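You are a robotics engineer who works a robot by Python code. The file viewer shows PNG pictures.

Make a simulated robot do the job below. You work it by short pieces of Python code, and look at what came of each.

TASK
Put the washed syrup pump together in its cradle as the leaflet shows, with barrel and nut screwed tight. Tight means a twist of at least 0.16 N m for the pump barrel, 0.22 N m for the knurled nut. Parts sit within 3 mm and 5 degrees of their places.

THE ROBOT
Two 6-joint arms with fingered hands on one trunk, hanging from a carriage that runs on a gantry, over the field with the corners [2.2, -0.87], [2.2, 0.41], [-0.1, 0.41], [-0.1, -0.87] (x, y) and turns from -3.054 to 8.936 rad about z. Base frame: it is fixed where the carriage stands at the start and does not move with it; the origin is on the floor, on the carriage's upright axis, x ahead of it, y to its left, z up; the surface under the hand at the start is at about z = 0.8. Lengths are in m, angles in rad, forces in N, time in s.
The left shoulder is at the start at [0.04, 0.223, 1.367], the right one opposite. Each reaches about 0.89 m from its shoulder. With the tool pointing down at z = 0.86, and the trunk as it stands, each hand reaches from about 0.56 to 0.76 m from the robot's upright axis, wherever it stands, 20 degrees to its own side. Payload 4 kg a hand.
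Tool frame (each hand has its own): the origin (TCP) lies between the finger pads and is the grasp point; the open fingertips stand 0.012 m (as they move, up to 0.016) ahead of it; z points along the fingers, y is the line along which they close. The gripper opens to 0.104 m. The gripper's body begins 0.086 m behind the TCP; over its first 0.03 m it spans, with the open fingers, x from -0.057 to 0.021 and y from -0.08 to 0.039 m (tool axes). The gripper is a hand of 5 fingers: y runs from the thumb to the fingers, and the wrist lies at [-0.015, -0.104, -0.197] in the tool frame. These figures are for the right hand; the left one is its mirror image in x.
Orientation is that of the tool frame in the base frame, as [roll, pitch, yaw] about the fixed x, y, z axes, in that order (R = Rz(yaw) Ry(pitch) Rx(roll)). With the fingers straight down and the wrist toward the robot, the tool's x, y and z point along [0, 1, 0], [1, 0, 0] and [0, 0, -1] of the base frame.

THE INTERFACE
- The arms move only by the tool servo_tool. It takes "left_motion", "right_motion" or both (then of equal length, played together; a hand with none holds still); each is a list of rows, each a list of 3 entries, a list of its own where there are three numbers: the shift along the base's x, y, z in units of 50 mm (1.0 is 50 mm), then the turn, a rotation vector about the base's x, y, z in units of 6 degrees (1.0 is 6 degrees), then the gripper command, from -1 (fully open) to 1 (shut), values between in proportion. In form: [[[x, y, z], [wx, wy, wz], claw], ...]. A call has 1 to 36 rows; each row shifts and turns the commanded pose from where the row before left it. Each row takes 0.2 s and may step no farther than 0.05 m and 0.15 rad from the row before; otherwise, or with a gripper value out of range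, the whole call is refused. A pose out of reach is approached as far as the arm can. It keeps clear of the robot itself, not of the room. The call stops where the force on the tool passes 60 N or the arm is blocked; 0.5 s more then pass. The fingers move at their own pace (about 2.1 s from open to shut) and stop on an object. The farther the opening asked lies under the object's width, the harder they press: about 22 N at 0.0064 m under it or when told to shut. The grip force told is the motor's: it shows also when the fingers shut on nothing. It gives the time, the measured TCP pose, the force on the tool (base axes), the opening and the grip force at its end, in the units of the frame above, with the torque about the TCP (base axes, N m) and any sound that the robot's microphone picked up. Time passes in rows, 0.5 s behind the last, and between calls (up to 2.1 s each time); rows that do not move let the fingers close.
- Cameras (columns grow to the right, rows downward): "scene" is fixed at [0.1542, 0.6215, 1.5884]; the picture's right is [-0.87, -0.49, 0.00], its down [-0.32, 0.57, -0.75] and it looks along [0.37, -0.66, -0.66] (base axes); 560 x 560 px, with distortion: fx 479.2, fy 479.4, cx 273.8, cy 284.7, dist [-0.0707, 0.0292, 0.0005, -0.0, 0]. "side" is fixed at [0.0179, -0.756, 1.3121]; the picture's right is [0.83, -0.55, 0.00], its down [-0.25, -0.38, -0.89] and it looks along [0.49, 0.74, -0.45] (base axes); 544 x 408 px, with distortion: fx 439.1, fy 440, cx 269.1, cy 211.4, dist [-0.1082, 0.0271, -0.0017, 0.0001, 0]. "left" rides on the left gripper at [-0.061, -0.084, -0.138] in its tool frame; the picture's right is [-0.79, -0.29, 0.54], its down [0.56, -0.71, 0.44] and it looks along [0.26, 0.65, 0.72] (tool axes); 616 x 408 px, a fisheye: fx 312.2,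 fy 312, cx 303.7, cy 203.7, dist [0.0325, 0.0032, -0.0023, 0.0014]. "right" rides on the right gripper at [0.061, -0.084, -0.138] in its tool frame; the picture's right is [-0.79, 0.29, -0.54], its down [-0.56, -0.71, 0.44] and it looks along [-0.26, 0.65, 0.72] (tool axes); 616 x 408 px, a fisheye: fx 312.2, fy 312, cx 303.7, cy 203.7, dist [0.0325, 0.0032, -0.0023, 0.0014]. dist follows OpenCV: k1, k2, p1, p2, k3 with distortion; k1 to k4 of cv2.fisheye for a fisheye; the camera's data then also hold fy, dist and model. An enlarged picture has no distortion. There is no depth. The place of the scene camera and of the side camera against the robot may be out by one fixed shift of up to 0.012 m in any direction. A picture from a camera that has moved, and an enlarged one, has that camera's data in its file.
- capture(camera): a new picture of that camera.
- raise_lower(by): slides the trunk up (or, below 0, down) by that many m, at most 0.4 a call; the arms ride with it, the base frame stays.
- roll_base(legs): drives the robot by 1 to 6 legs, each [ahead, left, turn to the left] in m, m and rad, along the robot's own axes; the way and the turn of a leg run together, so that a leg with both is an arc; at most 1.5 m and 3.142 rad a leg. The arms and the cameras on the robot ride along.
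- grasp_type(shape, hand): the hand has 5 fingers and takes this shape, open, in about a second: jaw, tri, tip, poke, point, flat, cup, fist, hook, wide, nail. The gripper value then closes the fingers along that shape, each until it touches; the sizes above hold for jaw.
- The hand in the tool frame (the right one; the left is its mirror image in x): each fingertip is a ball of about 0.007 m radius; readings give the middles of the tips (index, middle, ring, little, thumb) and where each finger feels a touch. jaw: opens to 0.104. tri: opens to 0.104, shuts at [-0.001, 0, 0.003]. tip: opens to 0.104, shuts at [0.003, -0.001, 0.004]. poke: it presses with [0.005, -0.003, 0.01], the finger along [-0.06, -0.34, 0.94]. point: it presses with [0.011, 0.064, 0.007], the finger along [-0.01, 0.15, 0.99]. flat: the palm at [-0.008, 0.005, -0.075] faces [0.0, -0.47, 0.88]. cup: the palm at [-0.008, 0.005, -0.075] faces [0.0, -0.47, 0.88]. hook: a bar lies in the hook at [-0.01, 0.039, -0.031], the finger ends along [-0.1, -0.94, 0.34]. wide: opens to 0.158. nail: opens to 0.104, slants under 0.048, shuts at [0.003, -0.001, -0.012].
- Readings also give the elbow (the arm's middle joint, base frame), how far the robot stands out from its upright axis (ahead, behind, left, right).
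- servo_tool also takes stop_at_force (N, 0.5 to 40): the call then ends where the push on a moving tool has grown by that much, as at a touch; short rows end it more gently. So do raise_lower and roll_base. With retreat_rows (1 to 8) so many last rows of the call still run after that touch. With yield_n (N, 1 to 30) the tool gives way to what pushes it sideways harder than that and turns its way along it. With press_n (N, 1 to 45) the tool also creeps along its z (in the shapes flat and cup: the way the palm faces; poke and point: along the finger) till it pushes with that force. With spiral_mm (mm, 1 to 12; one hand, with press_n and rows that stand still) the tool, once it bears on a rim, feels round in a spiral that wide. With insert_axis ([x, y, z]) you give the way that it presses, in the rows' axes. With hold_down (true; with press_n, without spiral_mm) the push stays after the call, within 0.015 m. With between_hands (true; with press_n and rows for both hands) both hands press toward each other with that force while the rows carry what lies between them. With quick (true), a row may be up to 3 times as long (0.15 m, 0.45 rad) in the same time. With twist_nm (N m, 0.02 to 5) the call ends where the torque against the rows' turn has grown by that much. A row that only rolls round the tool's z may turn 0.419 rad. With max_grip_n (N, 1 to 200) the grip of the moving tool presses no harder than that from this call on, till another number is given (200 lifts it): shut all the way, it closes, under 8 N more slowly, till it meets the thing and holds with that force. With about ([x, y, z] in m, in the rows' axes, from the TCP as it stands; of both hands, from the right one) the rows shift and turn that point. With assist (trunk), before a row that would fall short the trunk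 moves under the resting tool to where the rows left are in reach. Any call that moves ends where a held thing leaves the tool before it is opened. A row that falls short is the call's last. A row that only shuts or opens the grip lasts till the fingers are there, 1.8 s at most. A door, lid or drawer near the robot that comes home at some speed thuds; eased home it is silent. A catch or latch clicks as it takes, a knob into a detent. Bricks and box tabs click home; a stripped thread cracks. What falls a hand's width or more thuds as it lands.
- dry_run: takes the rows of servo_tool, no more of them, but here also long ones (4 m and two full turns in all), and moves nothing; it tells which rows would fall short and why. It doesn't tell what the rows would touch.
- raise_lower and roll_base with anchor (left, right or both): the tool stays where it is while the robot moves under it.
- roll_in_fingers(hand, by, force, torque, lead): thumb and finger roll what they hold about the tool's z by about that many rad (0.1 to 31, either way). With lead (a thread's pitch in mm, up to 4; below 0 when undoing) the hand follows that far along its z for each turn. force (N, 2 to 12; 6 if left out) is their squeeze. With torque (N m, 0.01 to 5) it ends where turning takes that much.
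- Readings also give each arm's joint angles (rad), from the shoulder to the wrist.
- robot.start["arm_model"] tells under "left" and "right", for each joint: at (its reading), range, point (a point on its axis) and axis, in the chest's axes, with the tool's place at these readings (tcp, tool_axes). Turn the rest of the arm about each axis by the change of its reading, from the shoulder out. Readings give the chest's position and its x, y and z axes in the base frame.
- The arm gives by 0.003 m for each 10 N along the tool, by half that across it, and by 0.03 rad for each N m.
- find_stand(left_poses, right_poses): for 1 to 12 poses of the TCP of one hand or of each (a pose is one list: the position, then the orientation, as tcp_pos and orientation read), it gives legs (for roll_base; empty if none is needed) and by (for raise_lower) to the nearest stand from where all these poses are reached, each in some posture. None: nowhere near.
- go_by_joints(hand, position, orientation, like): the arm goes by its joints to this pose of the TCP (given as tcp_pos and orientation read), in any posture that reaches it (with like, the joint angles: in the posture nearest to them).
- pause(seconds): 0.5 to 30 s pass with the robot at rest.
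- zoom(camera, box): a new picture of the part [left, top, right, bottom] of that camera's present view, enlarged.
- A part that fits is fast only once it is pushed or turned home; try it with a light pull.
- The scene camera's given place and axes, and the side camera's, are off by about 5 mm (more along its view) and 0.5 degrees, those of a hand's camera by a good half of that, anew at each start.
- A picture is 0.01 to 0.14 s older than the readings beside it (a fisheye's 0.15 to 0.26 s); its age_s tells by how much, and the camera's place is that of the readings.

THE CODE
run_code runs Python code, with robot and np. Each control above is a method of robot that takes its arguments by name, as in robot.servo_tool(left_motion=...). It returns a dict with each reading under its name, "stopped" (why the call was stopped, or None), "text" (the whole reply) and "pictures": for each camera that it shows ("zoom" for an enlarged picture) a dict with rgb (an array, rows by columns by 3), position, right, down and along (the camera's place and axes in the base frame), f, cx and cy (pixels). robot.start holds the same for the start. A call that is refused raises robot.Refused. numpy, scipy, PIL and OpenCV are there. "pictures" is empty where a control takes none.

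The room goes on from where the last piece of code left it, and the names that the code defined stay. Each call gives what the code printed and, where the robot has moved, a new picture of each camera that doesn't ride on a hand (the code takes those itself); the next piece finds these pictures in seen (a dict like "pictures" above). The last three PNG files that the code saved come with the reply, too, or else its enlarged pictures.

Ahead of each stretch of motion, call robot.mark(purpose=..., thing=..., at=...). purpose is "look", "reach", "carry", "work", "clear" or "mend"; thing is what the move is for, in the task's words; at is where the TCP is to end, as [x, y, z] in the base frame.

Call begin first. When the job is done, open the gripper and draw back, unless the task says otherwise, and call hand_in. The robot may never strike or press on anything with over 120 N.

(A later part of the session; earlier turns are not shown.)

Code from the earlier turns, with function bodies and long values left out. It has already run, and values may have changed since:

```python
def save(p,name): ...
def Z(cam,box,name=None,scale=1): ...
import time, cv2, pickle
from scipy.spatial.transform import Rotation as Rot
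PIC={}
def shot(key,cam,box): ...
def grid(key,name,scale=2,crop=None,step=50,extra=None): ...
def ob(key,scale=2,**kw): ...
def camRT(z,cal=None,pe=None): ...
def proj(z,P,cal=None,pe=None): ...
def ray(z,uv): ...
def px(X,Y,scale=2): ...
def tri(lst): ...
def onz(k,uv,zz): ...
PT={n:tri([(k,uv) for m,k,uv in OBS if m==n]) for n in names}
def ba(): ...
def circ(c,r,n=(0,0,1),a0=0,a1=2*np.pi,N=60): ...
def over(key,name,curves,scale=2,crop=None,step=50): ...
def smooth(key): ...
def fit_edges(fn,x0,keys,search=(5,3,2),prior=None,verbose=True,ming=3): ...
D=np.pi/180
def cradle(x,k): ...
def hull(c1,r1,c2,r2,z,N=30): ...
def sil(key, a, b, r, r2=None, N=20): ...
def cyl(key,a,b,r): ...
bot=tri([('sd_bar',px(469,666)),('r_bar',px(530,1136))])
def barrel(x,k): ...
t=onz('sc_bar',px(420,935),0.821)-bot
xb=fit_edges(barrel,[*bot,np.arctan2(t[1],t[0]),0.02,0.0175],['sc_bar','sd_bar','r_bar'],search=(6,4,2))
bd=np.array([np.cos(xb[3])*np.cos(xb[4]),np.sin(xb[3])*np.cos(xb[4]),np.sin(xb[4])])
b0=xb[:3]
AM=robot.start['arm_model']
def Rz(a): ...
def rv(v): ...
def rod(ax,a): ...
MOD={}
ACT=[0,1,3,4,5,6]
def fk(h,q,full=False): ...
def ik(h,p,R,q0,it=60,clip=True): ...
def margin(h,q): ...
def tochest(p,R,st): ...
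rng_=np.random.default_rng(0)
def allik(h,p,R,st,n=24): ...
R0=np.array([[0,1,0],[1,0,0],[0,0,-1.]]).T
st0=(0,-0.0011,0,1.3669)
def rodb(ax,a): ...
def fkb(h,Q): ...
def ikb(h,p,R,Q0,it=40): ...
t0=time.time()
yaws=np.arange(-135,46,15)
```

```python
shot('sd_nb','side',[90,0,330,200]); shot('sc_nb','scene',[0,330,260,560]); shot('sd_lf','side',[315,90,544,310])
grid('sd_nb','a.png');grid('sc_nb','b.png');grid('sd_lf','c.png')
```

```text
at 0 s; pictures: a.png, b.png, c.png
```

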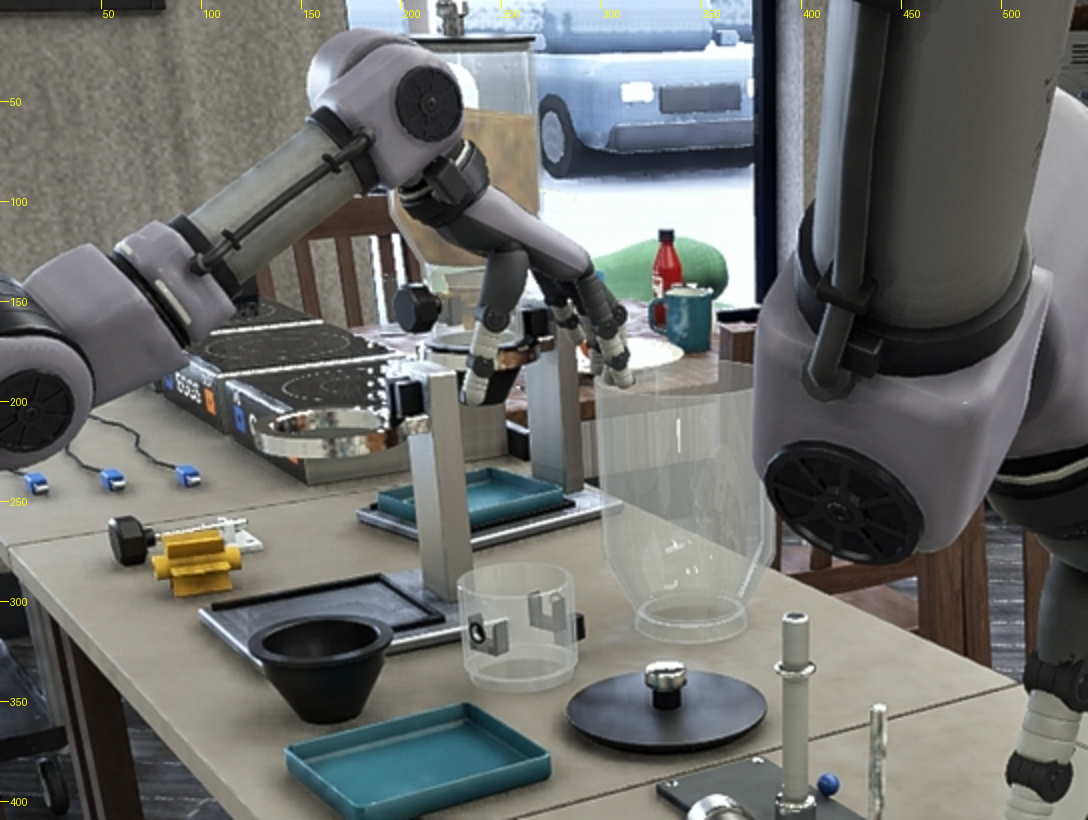

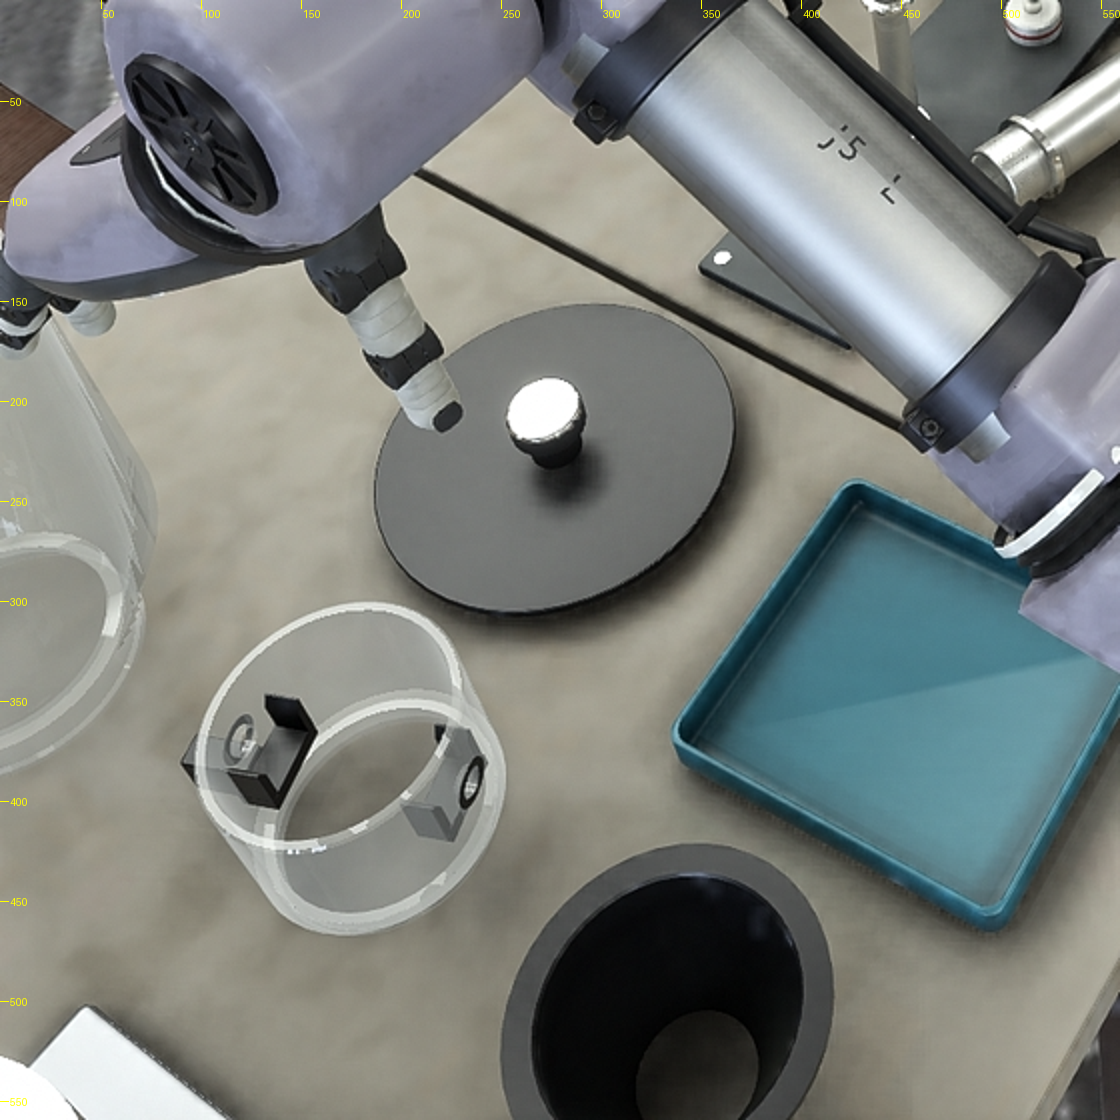

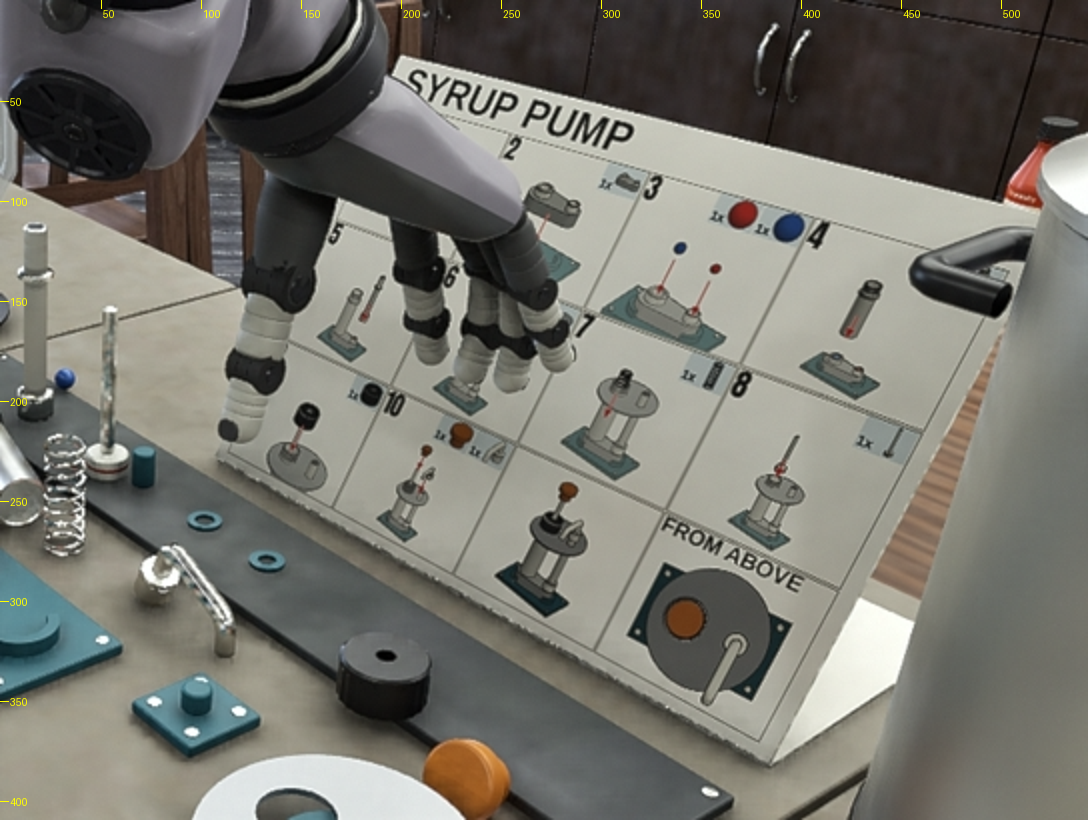

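```python
def height(key,base_uv,top_uv,z0=0.8):
    b=onz(key,base_uv,z0); p,d=ray(key,top_uv); t=((b-p)[:2]@d[:2])/(d[:2]@d[:2]); return b,(p+t*d)[2]
print('post',height('sd_nb',px(447,592),px(437,372),0.812))
print('hopper',height('sd_nb',px(692,622),px(690,378),0.8))
print('post2',height('sd_nb',px(557,488),px(552,20),0.812))
print('leaflet bl',tri([('sd_lf',px(218,457)),('sc_bar',px(262,380))]),'br',onz('sd_lf',px(770,765),0.8),'tl',tri([('sd_lf',px(402,56)),('r_bar',px(1031,496))]))
print('table edge',onz('sc_vb',px(1118,420),0.799),onz('sc_vb',px(878,852),0.799))
# lid
def lidm(x,k):
    cx,cy,z,r,bx,by,rb,sx,sy,rs=x
    return [circ([cx,cy,z],r,N=120),circ([bx,by,z],rb),circ([sx,sy,z],rs,N=30)]
xl=fit_edges(lidm,[0.4417,-0.3700,0.8234,0.063,0.4415,-0.3433,0.0195,0.4419,-0.4035,0.009],['sc_lid','sd_lid','r_lid'],search=(12,8,5,3,2))
def nutm(x,k):
    c=x[:3]; return [circ(c,x[3],N=30)]+sil(k,c-[0,0,0.004],c-[0,0,0.023],x[4])
xn=fit_edges(nutm,[*PT['nut'],0.005,0.024],['sc_lid','sd_lid','r_lid'],search=(5,3,2))
kf=tri([('sc_lid',px(447,394)),('r_lid',px(763,451)),('sd_lid',px(532,375))]); print('knob face',kf)
for k,n in zip(['sc_lid','sd_lid','r_lid'],'abc'):
    over(k,n+'.png',lidm(xl,k)+nutm(xn,k)+[circ(xn[:3]-[0,0,0.0255],xn[4]),kf[None]])
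```

```text
post (array([0.599 , 0.6664, 0.812 ]), np.float64(1.0059976218689293))
hopper (array([0.7578, 0.5036, 0.8   ]), np.float64(1.0108701158337077))
post2 (array([0.8429, 0.9274, 0.812 ]), np.float64(1.2668870707108872))
leaflet bl [ 0.6728 -0.0123  0.8004] br [ 0.6889 -0.4306  0.8   ] tl [ 0.825  -0.0032  1.06  ]
table edge [0.3121 0.041  0.799 ] [0.3122 0.1357 0.799 ]
fit [ 0.4419 -0.3694  0.8235  0.0659  0.4419 -0.3435  0.0191  0.442  -0.4033  0.0091] med res 0.25 618
fit [ 0.5623 -0.281   0.8304  0.0055  0.024 ] med res 0.23 209
knob face [ 0.5261 -0.3659  0.8191]
at 0 s; pictures: a.png, b.png, c.png
```

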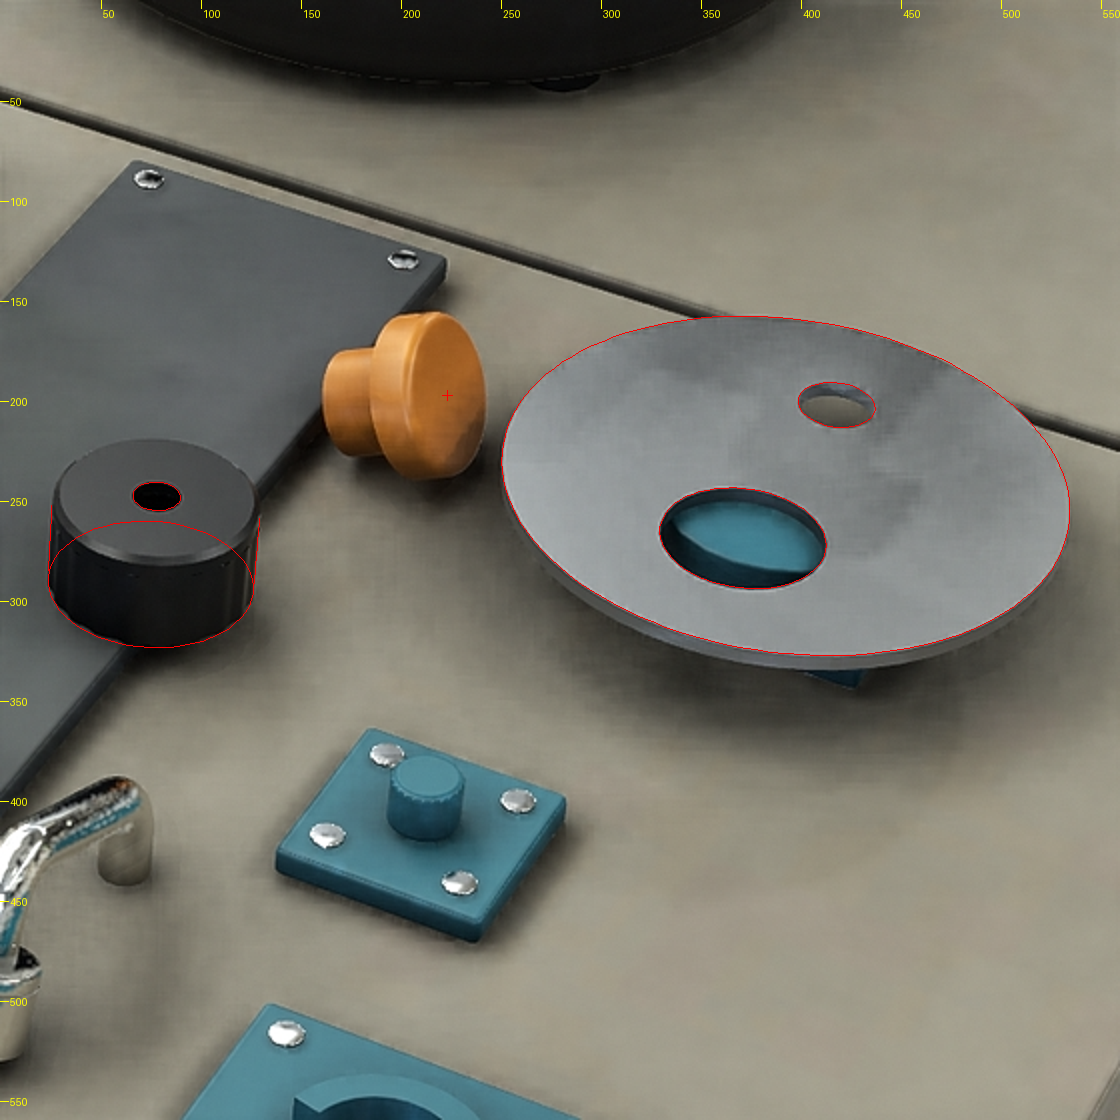

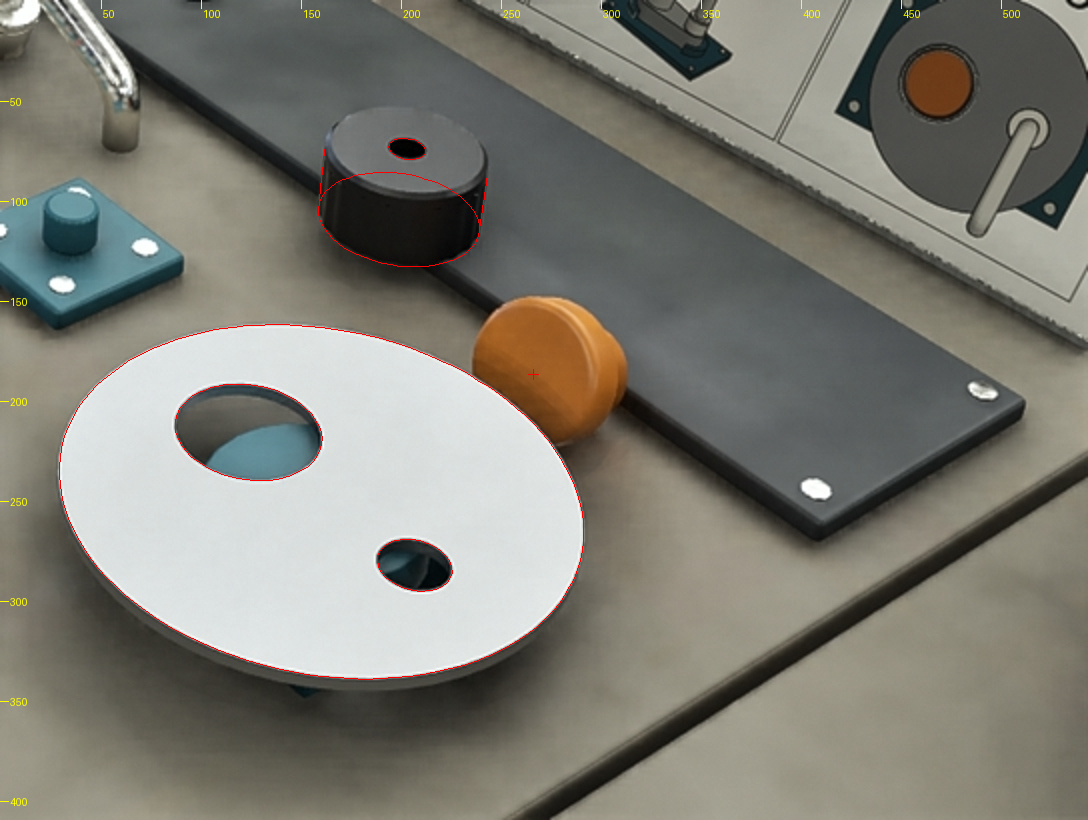

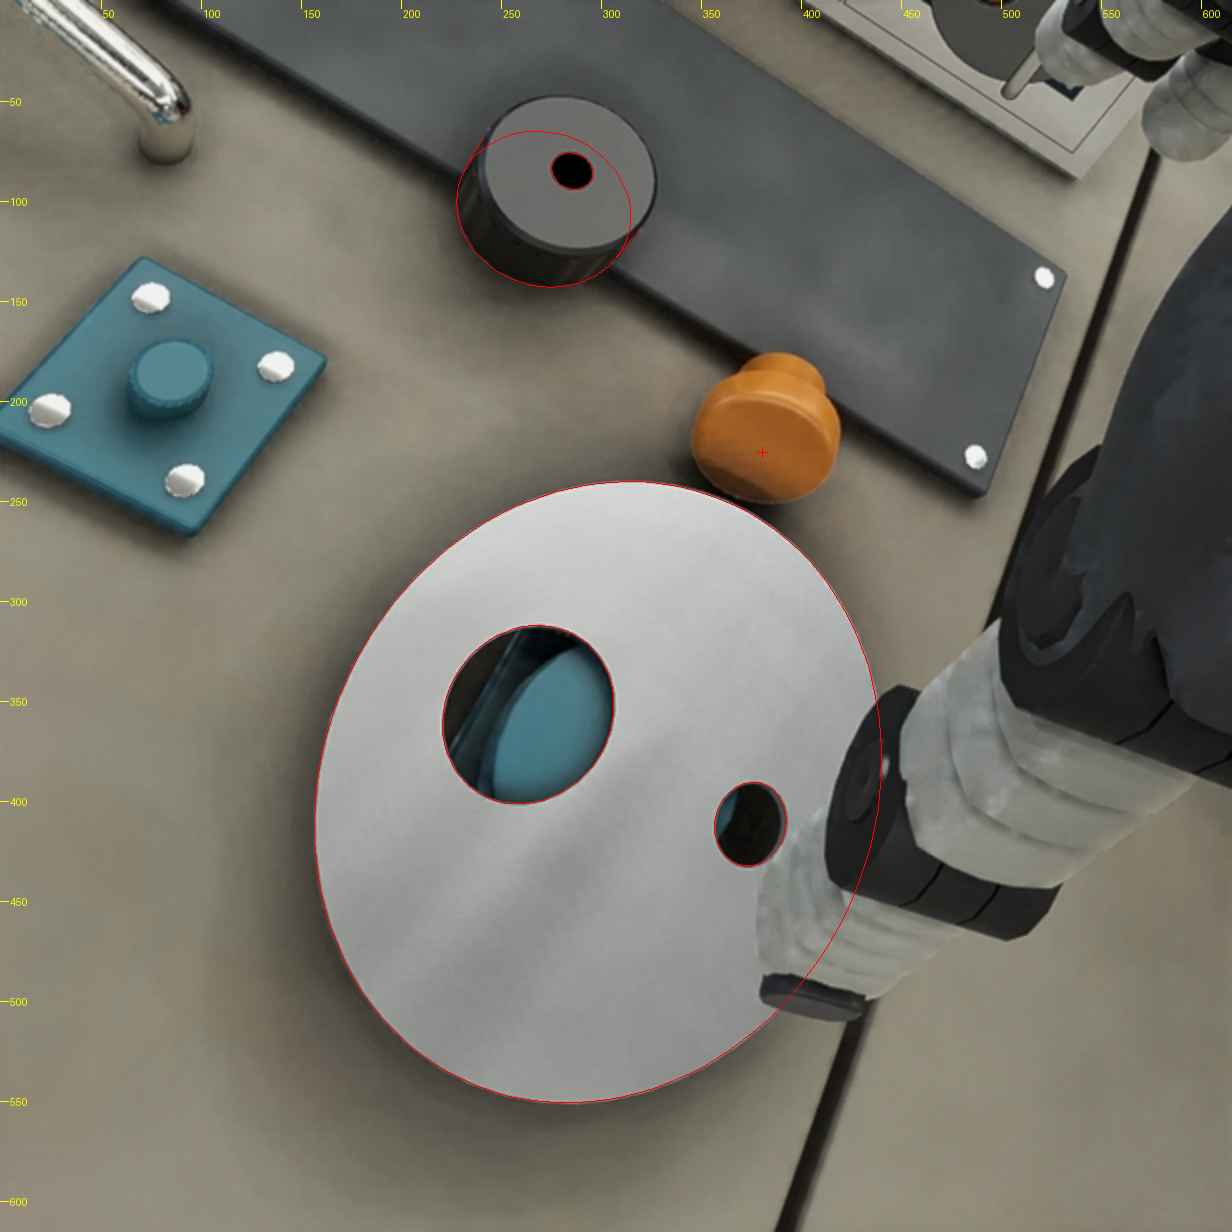

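```python
shot('sc_h','scene',[330,55,500,205]); shot('sd_h','side',[250,40,440,225])
S=robot.start
def pose(S,h='right'):
    return np.array(S[h+'_tcp_pos'],float),Rot.from_euler('xyz',S[h+'_orientation']).as_matrix()
p,R=pose(S)
tips=p+np.array(S['right_fingertips'])@R.T
q=np.array(S['right_joint angles']); pp,Rt,P,A=fk('right',q,True); P=P+S['chest position']
cv=[t[None] for t in tips]+[(P[4:],(0,255,0)),(PIC['r_cr']['position'][None],(0,255,255))]
over('sc_h','a.png',cv); over('sd_h','b.png',cv)
shot('sd_all','side',[0,0,544,408]); shot('sc_all','scene',[0,0,560,560]); grid('sd_all','c.png')
```

```text
at 0 s; pictures: a.png, b.png, c.png
```

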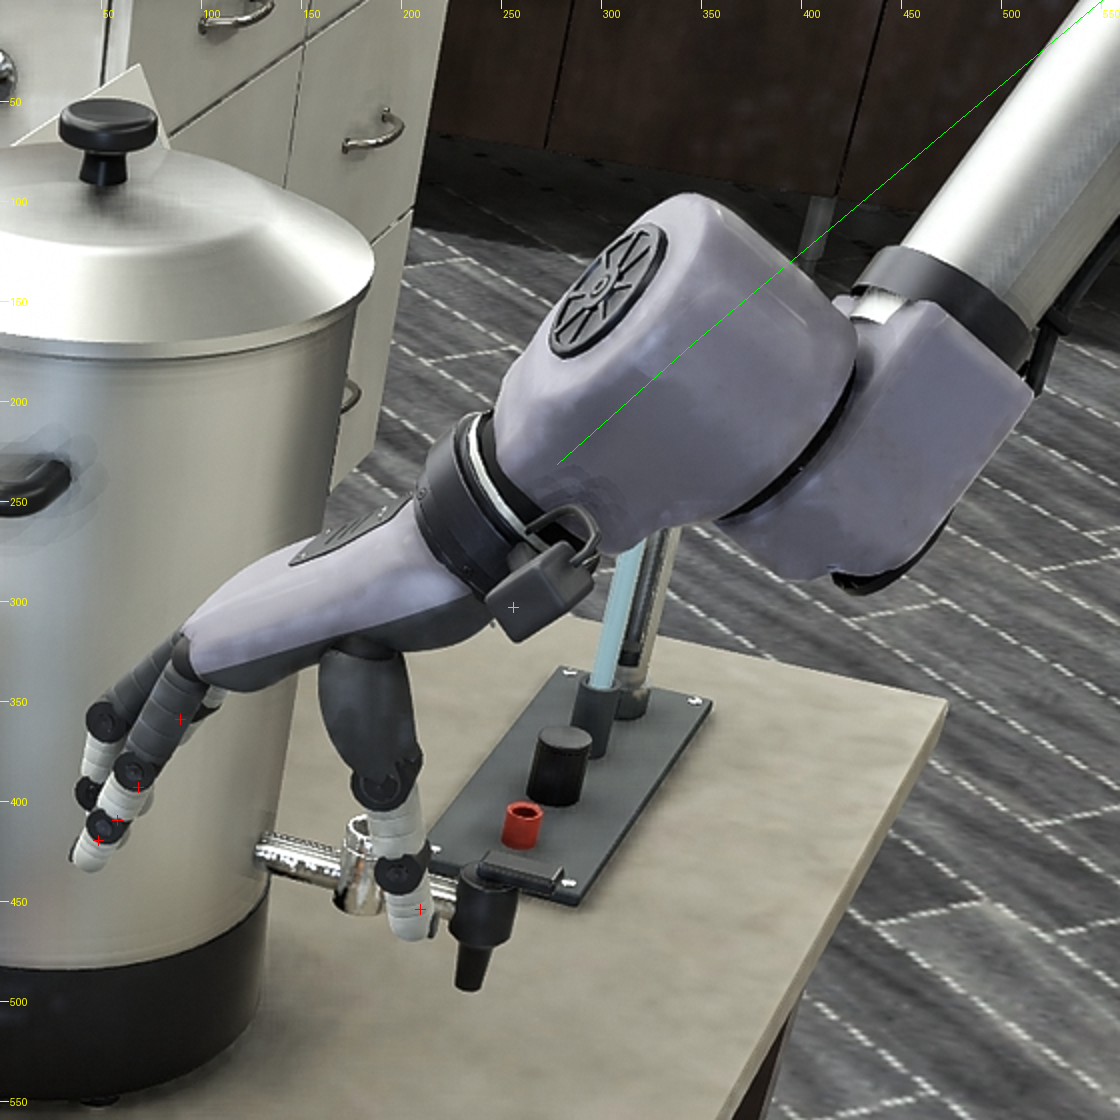

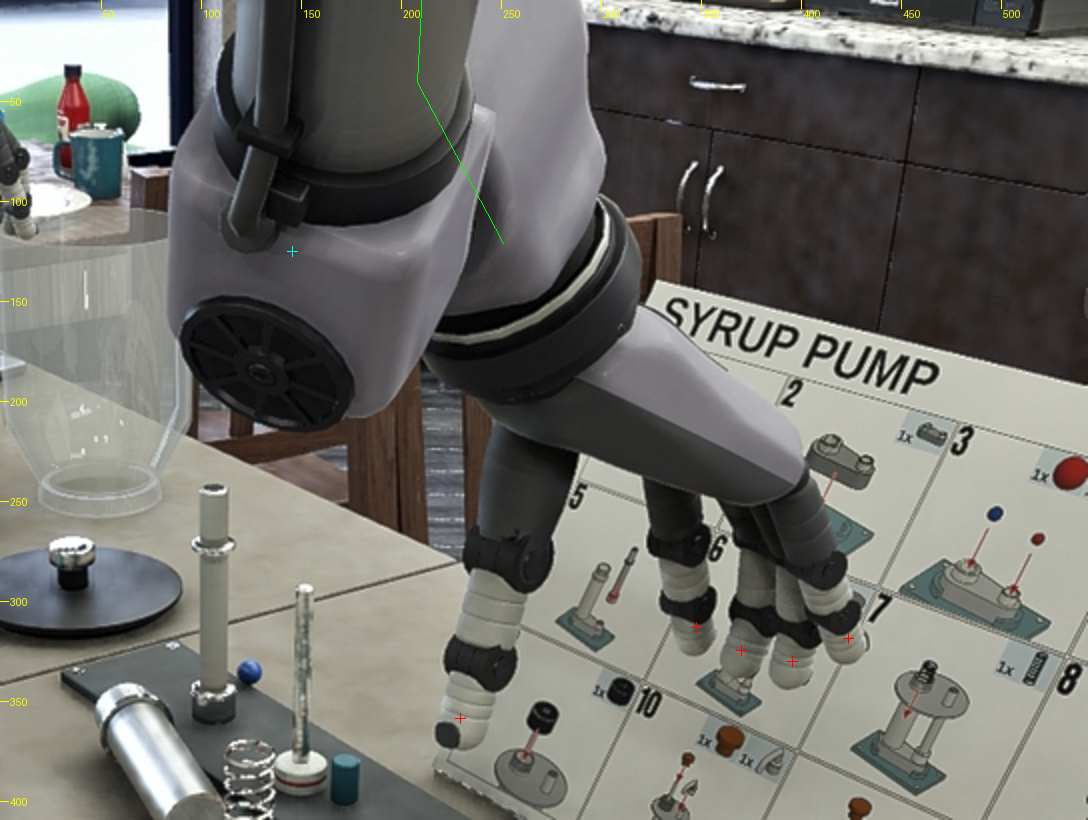

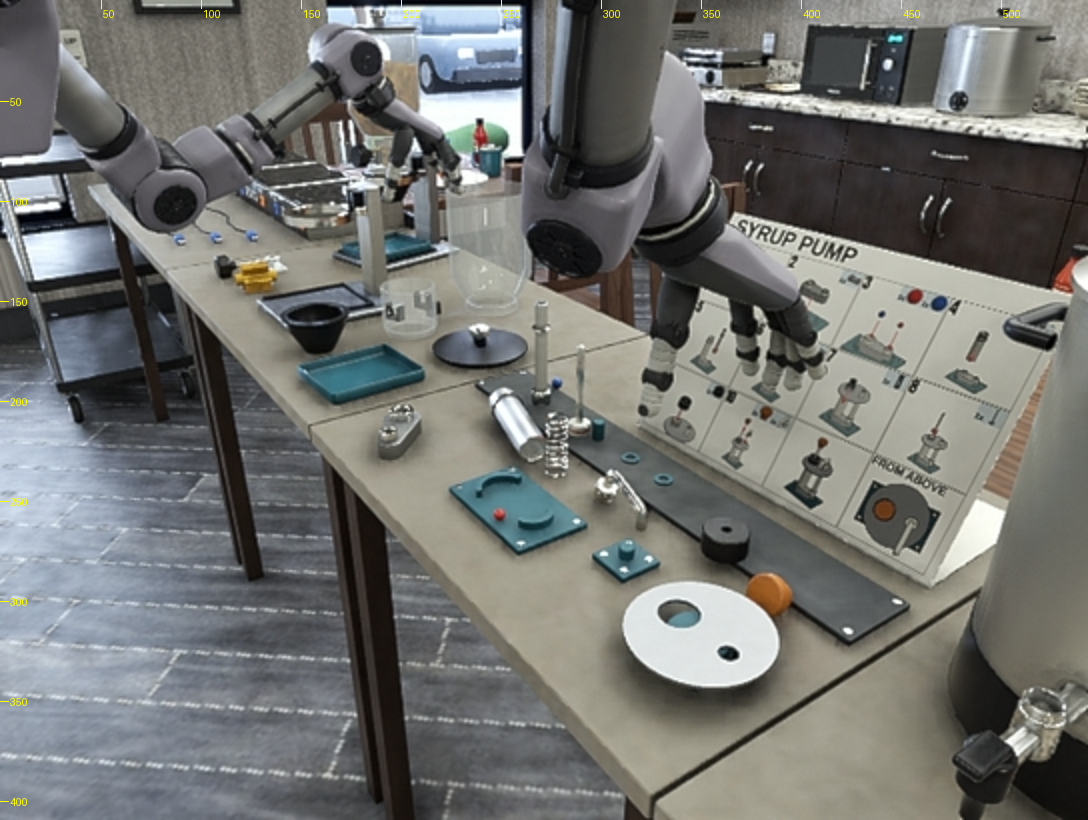

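```python
p,R=pose(robot.start)
for nm,a,b in [('thumb tip',(412,918),(464,725)),('thumb IP',(402,868),(481,665)),('thumb MCP',(385,785),(510,560)),('thumb base',(365,655),(530,440)),
               ('idx tip',(92,853),(696,637)),('idx DIP',(106,828),(689,607)),('idx PIP',(135,772),(679,545))]:
    l=[('sc_h',px(*a)),('sd_h',px(*b))]; X=tri(l); print(nm,R.T@(X-p),[np.round(proj(k,X)[0]-uv,1) for k,uv in l])
print('cart',onz('sd_all',px(77,418),0.0),onz('sd_all',px(187,395),0.0))
def Ry(a): return rv([0,a,0])
def Rx(a): return rv([a,0,0])
def TR(yaw,tx=0,ty=0):
    # tool down with yaw (deg); ty: tilt about tool y, tx: tilt about tool x
    return Rz(yaw*D)@R0@Ry(ty*D)@Rx(tx*D)
# barrel: tool z toward the barrel's bottom (tool -x side at yaw -15)
Rb=TR(-15,0,-45); print(Rb[:,2])
def upright(R,d,yaw):
    # turn so that direction d (top->bottom) points down
    a=np.cross(d,[0,0,-1.]); ang=np.arccos(np.clip(-d[2],-1,1)); return Rz(yaw*D)@rv(a/np.linalg.norm(a)*ang)@R
print(upright(Rb,-bd,0)[:,2])
P1={'vb':([0.398,0.137,0.813],TR(-40.6)),'vb2':([0.4316,-0.08,0.82],TR(0)),'blue':([0.644,0.134,0.816],TR(110)),'blue2':([0.4316,-0.064,0.845],TR(60)),
'red':([0.4005,-0.1065,0.815],TR(90)),'bar':([0.535,0.09,0.82],Rb),'bar2':([0.4316,-0.064,0.93],upright(Rb,-bd,15)),'bar3':([0.4316,-0.064,0.93],upright(Rb,-bd,60)),
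'scr0':([0.4316,-0.064,0.95],TR(0)),'scr1':([0.4316,-0.064,0.95],TR(100)),'ris':([0.601,0.109,0.94],TR(10)),'ris2':([0.4316,-0.124,0.96],TR(10))}
QR=np.array([0.47,0.45,0,1.65,-0.45,-1.46,0.0])
print(fk('right',QR))
def evalstands(Pd,ST,h='right',q0=QR):
    out={}
    for k,(p,R) in Pd.items():
        pc=[];Rc=[]
        for st in ST:
            a,b=tochest(p,R,st); pc.append(a);Rc.append(b)
        Q,e,mg,sv=ikb(h,np.array(pc),np.array(Rc),np.tile(q0,(len(ST),1)))
        out[k]=(np.where(e<3e-4,mg,-1),sv,Q)
    return out
ST=[(x,y,th*D,z) for x in(-0.1,-0.05,0,0.05,0.1) for y in (0.1,0.2,0.3,0.35,0.41) for th in (0,10,20,30,40,50) for z in (1.267,1.317,1.367,1.417)]
t0=time.time(); E=evalstands(P1,ST); print(time.time()-t0)
sc=np.array([np.minimum(E[k][0],E[k][1]*8) for k in P1]); ks=list(P1); print(ks)
for i in np.argsort(-(np.minimum(sc,0.3).sum(0)+sc.min(0)))[:12]: print(np.round(ST[i],2),np.round(sc[:,i],2))
```

```text
thumb tip [ 0.0009 -0.0575  0.0055] [array([-0.2, -0.4]), array([-0.3,  0.3])]
thumb IP [ 0.0024 -0.0509 -0.0131] [array([-0.4, -0.8]), array([-0.7,  0.7])]
thumb MCP [ 0.0056 -0.04   -0.0443] [array([-1.1, -2.5]), array([-2. ,  2.3])]
thumb base [ 0.0084 -0.0289 -0.0847] [array([1.6, 4.4]), array([ 3.1, -4. ])]
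idx tip [0.0111 0.0594 0.0071] [array([-0.2, -0.6]), array([-0.4,  0.5])]
idx DIP [ 0.0123  0.0549 -0.0048] [array([-0.4, -0.9]), array([-0.6,  0.8])]
idx PIP [ 0.013   0.0464 -0.0294] [array([-0.5, -1.2]), array([-0.9,  1.1])]
cart [0.1118 2.2758 0.    ] [0.4757 2.256  0.    ]
[-0.183  -0.683  -0.7071]
[ 0.1676  0.6478 -0.7432]
(array([ 0.5356, -0.5794, -0.2157]), array([[ 0.3847,  0.9122, -0.1408],
       [ 0.6223, -0.3691, -0.6903],
       [-0.6817,  0.1779, -0.7097]]))
2.7925546169281006
['vb', 'vb2', 'blue', 'blue2', 'red', 'bar', 'bar2', 'bar3', 'scr0', 'scr1', 'ris', 'ris2']
[-0.05  0.3   0.17  1.42] [ 0.15  0.71 -1.    0.69  0.46  0.26  0.41  0.37  0.55  0.3   0.47  0.44]
[-0.1   0.3   0.17  1.37] [ 0.15  0.81 -1.    0.7   0.43  0.24  0.48  0.28  0.57  0.16  0.49  0.46]
[0.05 0.35 0.   1.42] [ 0.07  0.7  -1.    0.75  0.47  0.16  0.49  0.3   0.45  0.24  0.37  0.34]
[0.05 0.41 0.   1.42] [ 0.23  0.58 -1.    0.63  0.28  0.26  0.54  0.15  0.46  0.21  0.54  0.2 ]
[0.   0.35 0.   1.42] [ 0.1   0.72 -1.    0.71  0.36  0.19  0.56  0.24  0.56  0.13  0.37  0.63]
[-0.05  0.2   0.35  1.42] [ 0.07  0.77 -1.    0.65  0.68  0.24  0.19  0.58  0.4   0.59  0.45  0.16]
[0.   0.35 0.   1.37] [ 0.04  0.81 -1.    0.71  0.37  0.15  0.54  0.21  0.44  0.09  0.37  0.37]
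[-0.05  0.35  0.    1.37] [ 0.08  0.82 -1.    0.64  0.34  0.18  0.61  0.03  0.59  0.02  0.38  0.64]
[0.   0.35 0.17 1.42] [ 0.22  0.59 -1.    0.63  0.46  0.3   0.37  0.38  0.3   0.46  0.6  -1.  ]
[-0.05  0.35  0.17  1.42] [ 0.26  0.61 -1.    0.6   0.22  0.33  0.5  -1.    0.58  0.29  0.59  0.29]
[-0.1   0.2   0.35  1.42] [ 0.13  0.77 -1.    0.69  0.6  -1.    0.28  0.52  0.53  0.47  0.48  0.45]
[-0.05  0.35  0.17  1.37] [ 0.23  0.69 -1.    0.63  0.45  0.31  0.34  0.28  0.21  0.28  0.61 -1.  ]
at 0 s; pictures: none, as the robot has not moved
```

```python
QR=MOD['left']['at'].copy()
print('urn',onz('sc_all',(333,196),0.8), 'spigot',tri([('sc_h',px(486,875)),('sd_all',px(985,755))]))
def best(Pd,ST,h,n=8):
    E=evalstands(Pd,ST,h,QR); sc=np.array([np.minimum(E[k][0],E[k][1]*8) for k in Pd]); print(list(Pd))
    for i in np.argsort(-(np.minimum(sc,0.35).sum(0)+2*sc.min(0)))[:n]: print(np.round(ST[i],2),np.round(sc[:,i],2))
    return E
PL={'vb':([0.398,0.137,0.813],TR(-40.6)),'vb2':([0.4316,-0.08,0.82],TR(0)),'blue':([0.644,0.134,0.816],TR(-60)),'blueup':([0.644,0.134,0.97],TR(-60)),'blue2':([0.4316,-0.064,0.845],TR(-60)),
'red':([0.4005,-0.1065,0.815],TR(-90)),'red2':([0.4316,-0.124,0.85],TR(-90))}
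ST=[(x,y,th*D,z) for x in(-0.05,0,0.05,0.1) for y in (0,-0.1,-0.15,-0.2,-0.25,-0.3,-0.35) for th in (0,-10,-20,-30,-40) for z in (1.317,1.367,1.417)]
E=best(PL,ST,'left')
ST=[(x,y,th*D,z) for x in(-0.1,-0.05,0,0.05,0.1) for y in (0.05,0.1,0.15,0.2,0.25,0.3,0.35,0.41) for th in (0,10,20,30,40,50) for z in (1.317,1.367,1.417,1.46)]
E=best({k:v for k,v in P1.items() if k not in('vb','vb2','blue','blue2')},ST,'right')
P2={'lid':([0.442,-0.369,0.81],TR(60)),'lid2':([0.4316,-0.09,0.97],TR(60)),'spr':([0.517,-0.0475,0.862],TR(110,0,20)),'spr2':([0.4316,-0.064,1.03],TR(60,0,20)),
'pis':([0.59,0.007,0.915],TR(60)),'pis2':([0.4316,-0.064,1.085],TR(60)),'nut':([0.562,-0.281,0.822],TR(20)),'nut2':([0.4316,-0.064,1.05],TR(20)),'nut3':([0.4316,-0.064,0.955],TR(90)),'nut4':([0.4316,-0.064,0.955],TR(0)),
'knob':([0.532,-0.366,0.82],TR(90,0,-45)),'knob2':([0.4316,-0.064,1.05],TR(45,0,45)),'spout':([0.525,-0.17,0.835],TR(0,0,30))}
print(TR(110,0,20)[:,2],TR(90,0,-45)[:,2],TR(0,0,30)[:,2])
E=best(P2,ST,'right')
```

```text
urn [ 0.6386 -0.6236  0.8   ] spigot [ 0.4271 -0.6121  0.917 ]
['vb', 'vb2', 'blue', 'blueup', 'blue2', 'red', 'red2']
[ 0.   -0.15 -0.52  1.42] [0.3  0.27 0.38 0.46 0.56 0.61 0.61]
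[-0.05 -0.15 -0.52  1.37] [0.26 0.33 0.3  0.46 0.51 0.64 0.6 ]
[ 0.   -0.2  -0.35  1.37] [0.33 0.23 0.35 0.56 0.46 0.56 0.46]
[-0.05 -0.1  -0.7   1.42] [0.27 0.38 0.29 0.3  0.61 0.72 0.72]
[-0.05 -0.1  -0.52  1.37] [0.39 0.2  0.43 0.54 0.54 0.54 0.54]
[ 0.05 -0.2  -0.35  1.42] [0.34 0.2  0.42 0.57 0.52 0.53 0.51]
[-0.05  0.   -0.7   1.42] [0.48 0.19 0.45 0.55 0.49 0.46 0.48]
[ 0.1  -0.25 -0.17  1.42] [0.36 0.18 0.4  0.65 0.49 0.49 0.45]
['red', 'bar', 'bar2', 'bar3', 'scr0', 'scr1', 'ris', 'ris2']
[0.   0.3  0.17 1.46] [0.47 0.25 0.37 0.42 0.56 0.44 0.46 0.45]
[-0.05  0.3   0.17  1.42] [0.46 0.26 0.41 0.37 0.55 0.3  0.47 0.44]
[0.1  0.35 0.   1.46] [0.53 0.18 0.48 0.37 0.48 0.37 0.37 0.35]
[0.05 0.35 0.   1.46] [0.36 0.2  0.53 0.3  0.57 0.25 0.37 0.59]
[0.   0.25 0.17 1.42] [0.65 0.15 0.28 0.57 0.38 0.42 0.33 0.35]
[0.05 0.3  0.17 1.46] [0.59 0.22 0.29 0.54 0.47 0.6  0.44 0.18]
[-0.05  0.25  0.17  1.37] [0.54 0.16 0.35 0.47 0.38 0.27 0.36 0.29]
[0.05 0.35 0.   1.42] [0.47 0.16 0.49 0.3  0.45 0.24 0.37 0.34]
[-0.3214 -0.117  -0.9397] [ 0.7071 -0.     -0.7071] [ 0.     0.5   -0.866]
['lid', 'lid2', 'spr', 'spr2', 'pis', 'pis2', 'nut', 'nut2', 'nut3', 'nut4', 'knob', 'knob2', 'spout']
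[-0.05  0.05  0.35  1.37] [0.52 0.28 0.16 0.36 0.54 0.09 0.65 0.11 0.37 0.23 0.41 0.48 0.59]
[-0.05  0.15  0.17  1.32] [0.41 0.34 0.   0.35 0.46 0.21 0.66 0.1  0.22 0.27 0.29 0.53 0.64]
[0.   0.15 0.17 1.37] [0.43 0.27 0.03 0.37 0.52 0.07 0.62 0.01 0.36 0.24 0.24 0.53 0.56]
[0.   0.05 0.35 1.46] [0.46 0.37 0.   0.38 0.5  0.09 0.5  0.16 0.51 0.18 0.05 0.51 0.44]
[0.   0.1  0.17 1.37] [0.55 0.25 0.05 0.33 0.42 0.05 0.71 0.06 0.2  0.11 0.42 0.47 0.64]
[0.   0.05 0.35 1.42] [0.5  0.25 0.19 0.28 0.51 0.01 0.58 0.07 0.41 0.14 0.21 0.41 0.51]
[-0.05  0.1   0.17  1.32] [0.53 0.32 0.12 0.21 0.43 0.06 0.76 0.   0.1  0.17 0.48 0.47 0.72]
[-0.1   0.05  0.35  1.37] [ 0.48  0.44 -1.    0.43  0.56  0.27  0.62  0.24  0.33  0.33  0.37  0.67  0.58]
at 0 s; pictures: none, as the robot has not moved
```

```python
def segd(a,b,c,d):
    u=b-a;v=d-c;w=a-c;A=u@u;B=u@v;C=v@v;Dd=u@w;E=v@w;den=A*C-B*B
    s=np.clip((B*E-C*Dd)/den,0,1) if den>1e-14 else 0.
    t=(B*s+E)/C if C>1e-14 else 0.
    if t<0 or t>1 or C<=1e-14:
        t=np.clip(t,0,1); s=np.clip((B*t-Dd)/A,0,1) if A>1e-14 else 0.
    return np.linalg.norm(w+s*u-t*v)
def armcaps(h,q,st):
    p,R,P,A=fk(h,q,True); Rc=Rz(st[2]); o=np.array([st[0],st[1],st[3]])
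    P=P@Rc.T+o; A=A@Rc.T
    w4=P[4]+A[4]*((P[5]-P[4])@A[4])
    return [('upper',P[1],P[3],0.06),('elbow',P[3],P[4],0.062),('fore',P[4],w4,0.045),('wr5',w4-(P[5]-w4)*0.1,P[5],0.052),('wr6',P[6],P[5]+(P[5]-P[6])*0.5,0.048)]
def handcaps(h,p,R,w=0.04):
    m=np.array([1,1,1]) if h=='right' else np.array([-1,1,1]); y=w/2+0.007
    L=[('flange',[-0.015,-0.071,-0.153],[-0.015,-0.058,-0.135],0.042),('cam',[0.061,-0.088,-0.142],[0.066,-0.105,-0.16],0.02),
       ('palm1',[0.004,-0.045,-0.118],[0.006,0.022,-0.072],0.019),('palm2',[-0.038,-0.045,-0.118],[-0.04,0.018,-0.072],0.02),
       ('th0',[0.008,-0.028,-0.088],[0.006,-0.018-0.37*y,-0.046],0.016),('th1',[0.006,-0.018-0.37*y,-0.044],[0,-y,0.004],0.0095),
       ('ix0',[0.013,0.027,-0.068],[0.012,0.026+0.35*y,-0.028],0.011),('ix1',[0.012,0.026+0.35*y,-0.028],[0.007,y,0.004],0.009),
       ('md1',[-0.01,0.026+0.35*y,-0.028],[-0.01,y,0.004],0.009),('lit',[-0.048,0.03,-0.06],[-0.046,0.005,-0.03],0.011)]
    return [(n,p+R@(np.array(a)*m),p+R@(np.array(b)*m),r) for n,a,b,r in L]
def sight(cam,P,caps):
    c=camRT(PIC['sd_all' if cam=='side' else 'sc_all'])[1]
    return min((round(segd(c,np.array(P,float),a,b)-r,3),n) for n,a,b,r in caps)
qR0=np.array(robot.start['right_joint angles']); qL0=np.array(robot.start['left_joint angles'])
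pL0,RL0=pose(robot.start,'left'); pR0,RR0=pose(robot.start,'right')
for st in [(0.05,-0.2,-20*D,1.367),(0.0,-0.2,-20*D,1.367),(0.0,-0.22,-15*D,1.367),(0.03,-0.24,-15*D,1.367),(0.05,-0.17,-25*D,1.367),(0.0,-0.27,-10*D,1.367)]:
    E=evalstands(dict(PL,anch=(pL0,RL0)),[st],'left',QR)
    print(np.round(st,2),{k:round(float(min(E[k][0][0],E[k][1][0]*8)),2) for k in E})
    pr=np.array([st[0],st[1],0])+Rz(st[2])@pR0; cr=armcaps('right',qR0,st)+handcaps('right',pr,Rz(st[2])@RR0,0.104)
    cs=camRT(PIC['sd_all'])[1]
    print('   urn',min(round(segd(np.array([0.64,-0.625,0.8]),np.array([0.64,-0.625,1.2]),a,b)-r-0.135,3) for n,a,b,r in cr),'sidecam',min(round(segd(cs,cs,a,b)-r,3) for n,a,b,r in cr),
      'side sight',sight('side',[0.43,-0.13,0.83],cr),end=' ')
    for k in ('vb2','blue2','red'):
        cl=armcaps('left',E[k][2][0],st)+handcaps('left',np.array(PL[k][0]),PL[k][1])[:4]
        print(k,sight('scene',PL[k][0],cl),sight('side',PL[k][0],cl),end=' ')
    print()
```

```text
[ 0.05 -0.2  -0.35  1.37] {'vb': 0.17, 'vb2': 0.15, 'blue': 0.56, 'blueup': 0.45, 'blue2': 0.35, 'red': 0.47, 'red2': 0.44, 'anch': -1.0}
   urn 0.092 sidecam 0.037 side sight (np.float64(0.037), 'elbow') vb2 (np.float64(0.017), 'palm2') (np.float64(0.049), 'palm1') blue2 (np.float64(0.01), 'wr6') (np.float64(0.038), 'palm1') red (np.float64(0.021), 'cam') (np.float64(0.029), 'palm1') 
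[ 0.   -0.2  -0.35  1.37] {'vb': 0.33, 'vb2': 0.23, 'blue': 0.35, 'blueup': 0.56, 'blue2': 0.46, 'red': 0.56, 'red2': 0.46, 'anch': -1.0}
   urn 0.14 sidecam 0.005 side sight (np.float64(0.003), 'fore') vb2 (np.float64(0.017), 'palm2') (np.float64(0.049), 'palm1') blue2 (np.float64(0.01), 'wr6') (np.float64(0.038), 'palm1') red (np.float64(0.021), 'cam') (np.float64(0.029), 'palm1') 
[ 0.   -0.22 -0.26  1.37] {'vb': 0.43, 'vb2': 0.22, 'blue': 0.0, 'blueup': 0.58, 'blue2': 0.51, 'red': 0.48, 'red2': 0.39, 'anch': 0.11}
   urn 0.097 sidecam 0.035 side sight (np.float64(0.035), 'elbow') vb2 (np.float64(0.017), 'palm2') (np.float64(0.049), 'palm1') blue2 (np.float64(0.01), 'wr6') (np.float64(0.038), 'palm1') red (np.float64(0.021), 'cam') (np.float64(0.029), 'palm1') 
[ 0.03 -0.24 -0.26  1.37] {'vb': 0.31, 'vb2': 0.25, 'blue': 0.33, 'blueup': 0.57, 'blue2': 0.44, 'red': 0.52, 'red2': 0.42, 'anch': -1.0}
   urn 0.074 sidecam 0.063 side sight (np.float64(0.063), 'elbow') vb2 (np.float64(0.017), 'palm2') (np.float64(0.049), 'palm1') blue2 (np.float64(0.01), 'wr6') (np.float64(0.038), 'palm1') red (np.float64(0.021), 'cam') (np.float64(0.029), 'palm1') 
[ 0.05 -0.17 -0.44  1.37] {'vb': 0.1, 'vb2': 0.11, 'blue': 0.58, 'blueup': 0.15, 'blue2': 0.33, 'red': 0.44, 'red2': 0.41, 'anch': -1.0}
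   urn 0.134 sidecam 0.012 side sight (np.float64(0.001), 'wr5') vb2 (np.float64(0.017), 'palm2') (np.float64(0.049), 'palm1') blue2 (np.float64(0.01), 'wr6') (np.float64(0.038), 'palm1') red (np.float64(0.021), 'cam') (np.float64(0.029), 'palm1') 
[ 0.   -0.27 -0.17  1.37] {'vb': 0.45, 'vb2': 0.31, 'blue': -1.0, 'blueup': 0.45, 'blue2': 0.57, 'red': 0.44, 'red2': 0.35, 'anch': 0.2}
   urn 0.064 sidecam 0.066 side sight (np.float64(0.066), 'upper') vb2 (np.float64(0.017), 'palm2') (np.float64(0.049), 'palm1') blue2 (np.float64(0.01), 'wr6') (np.float64(0.038), 'palm1') red (np.float64(0.021), 'cam') (np.float64(0.029), 'palm1')
at 0 s; pictures: none, as the robot has not moved
```

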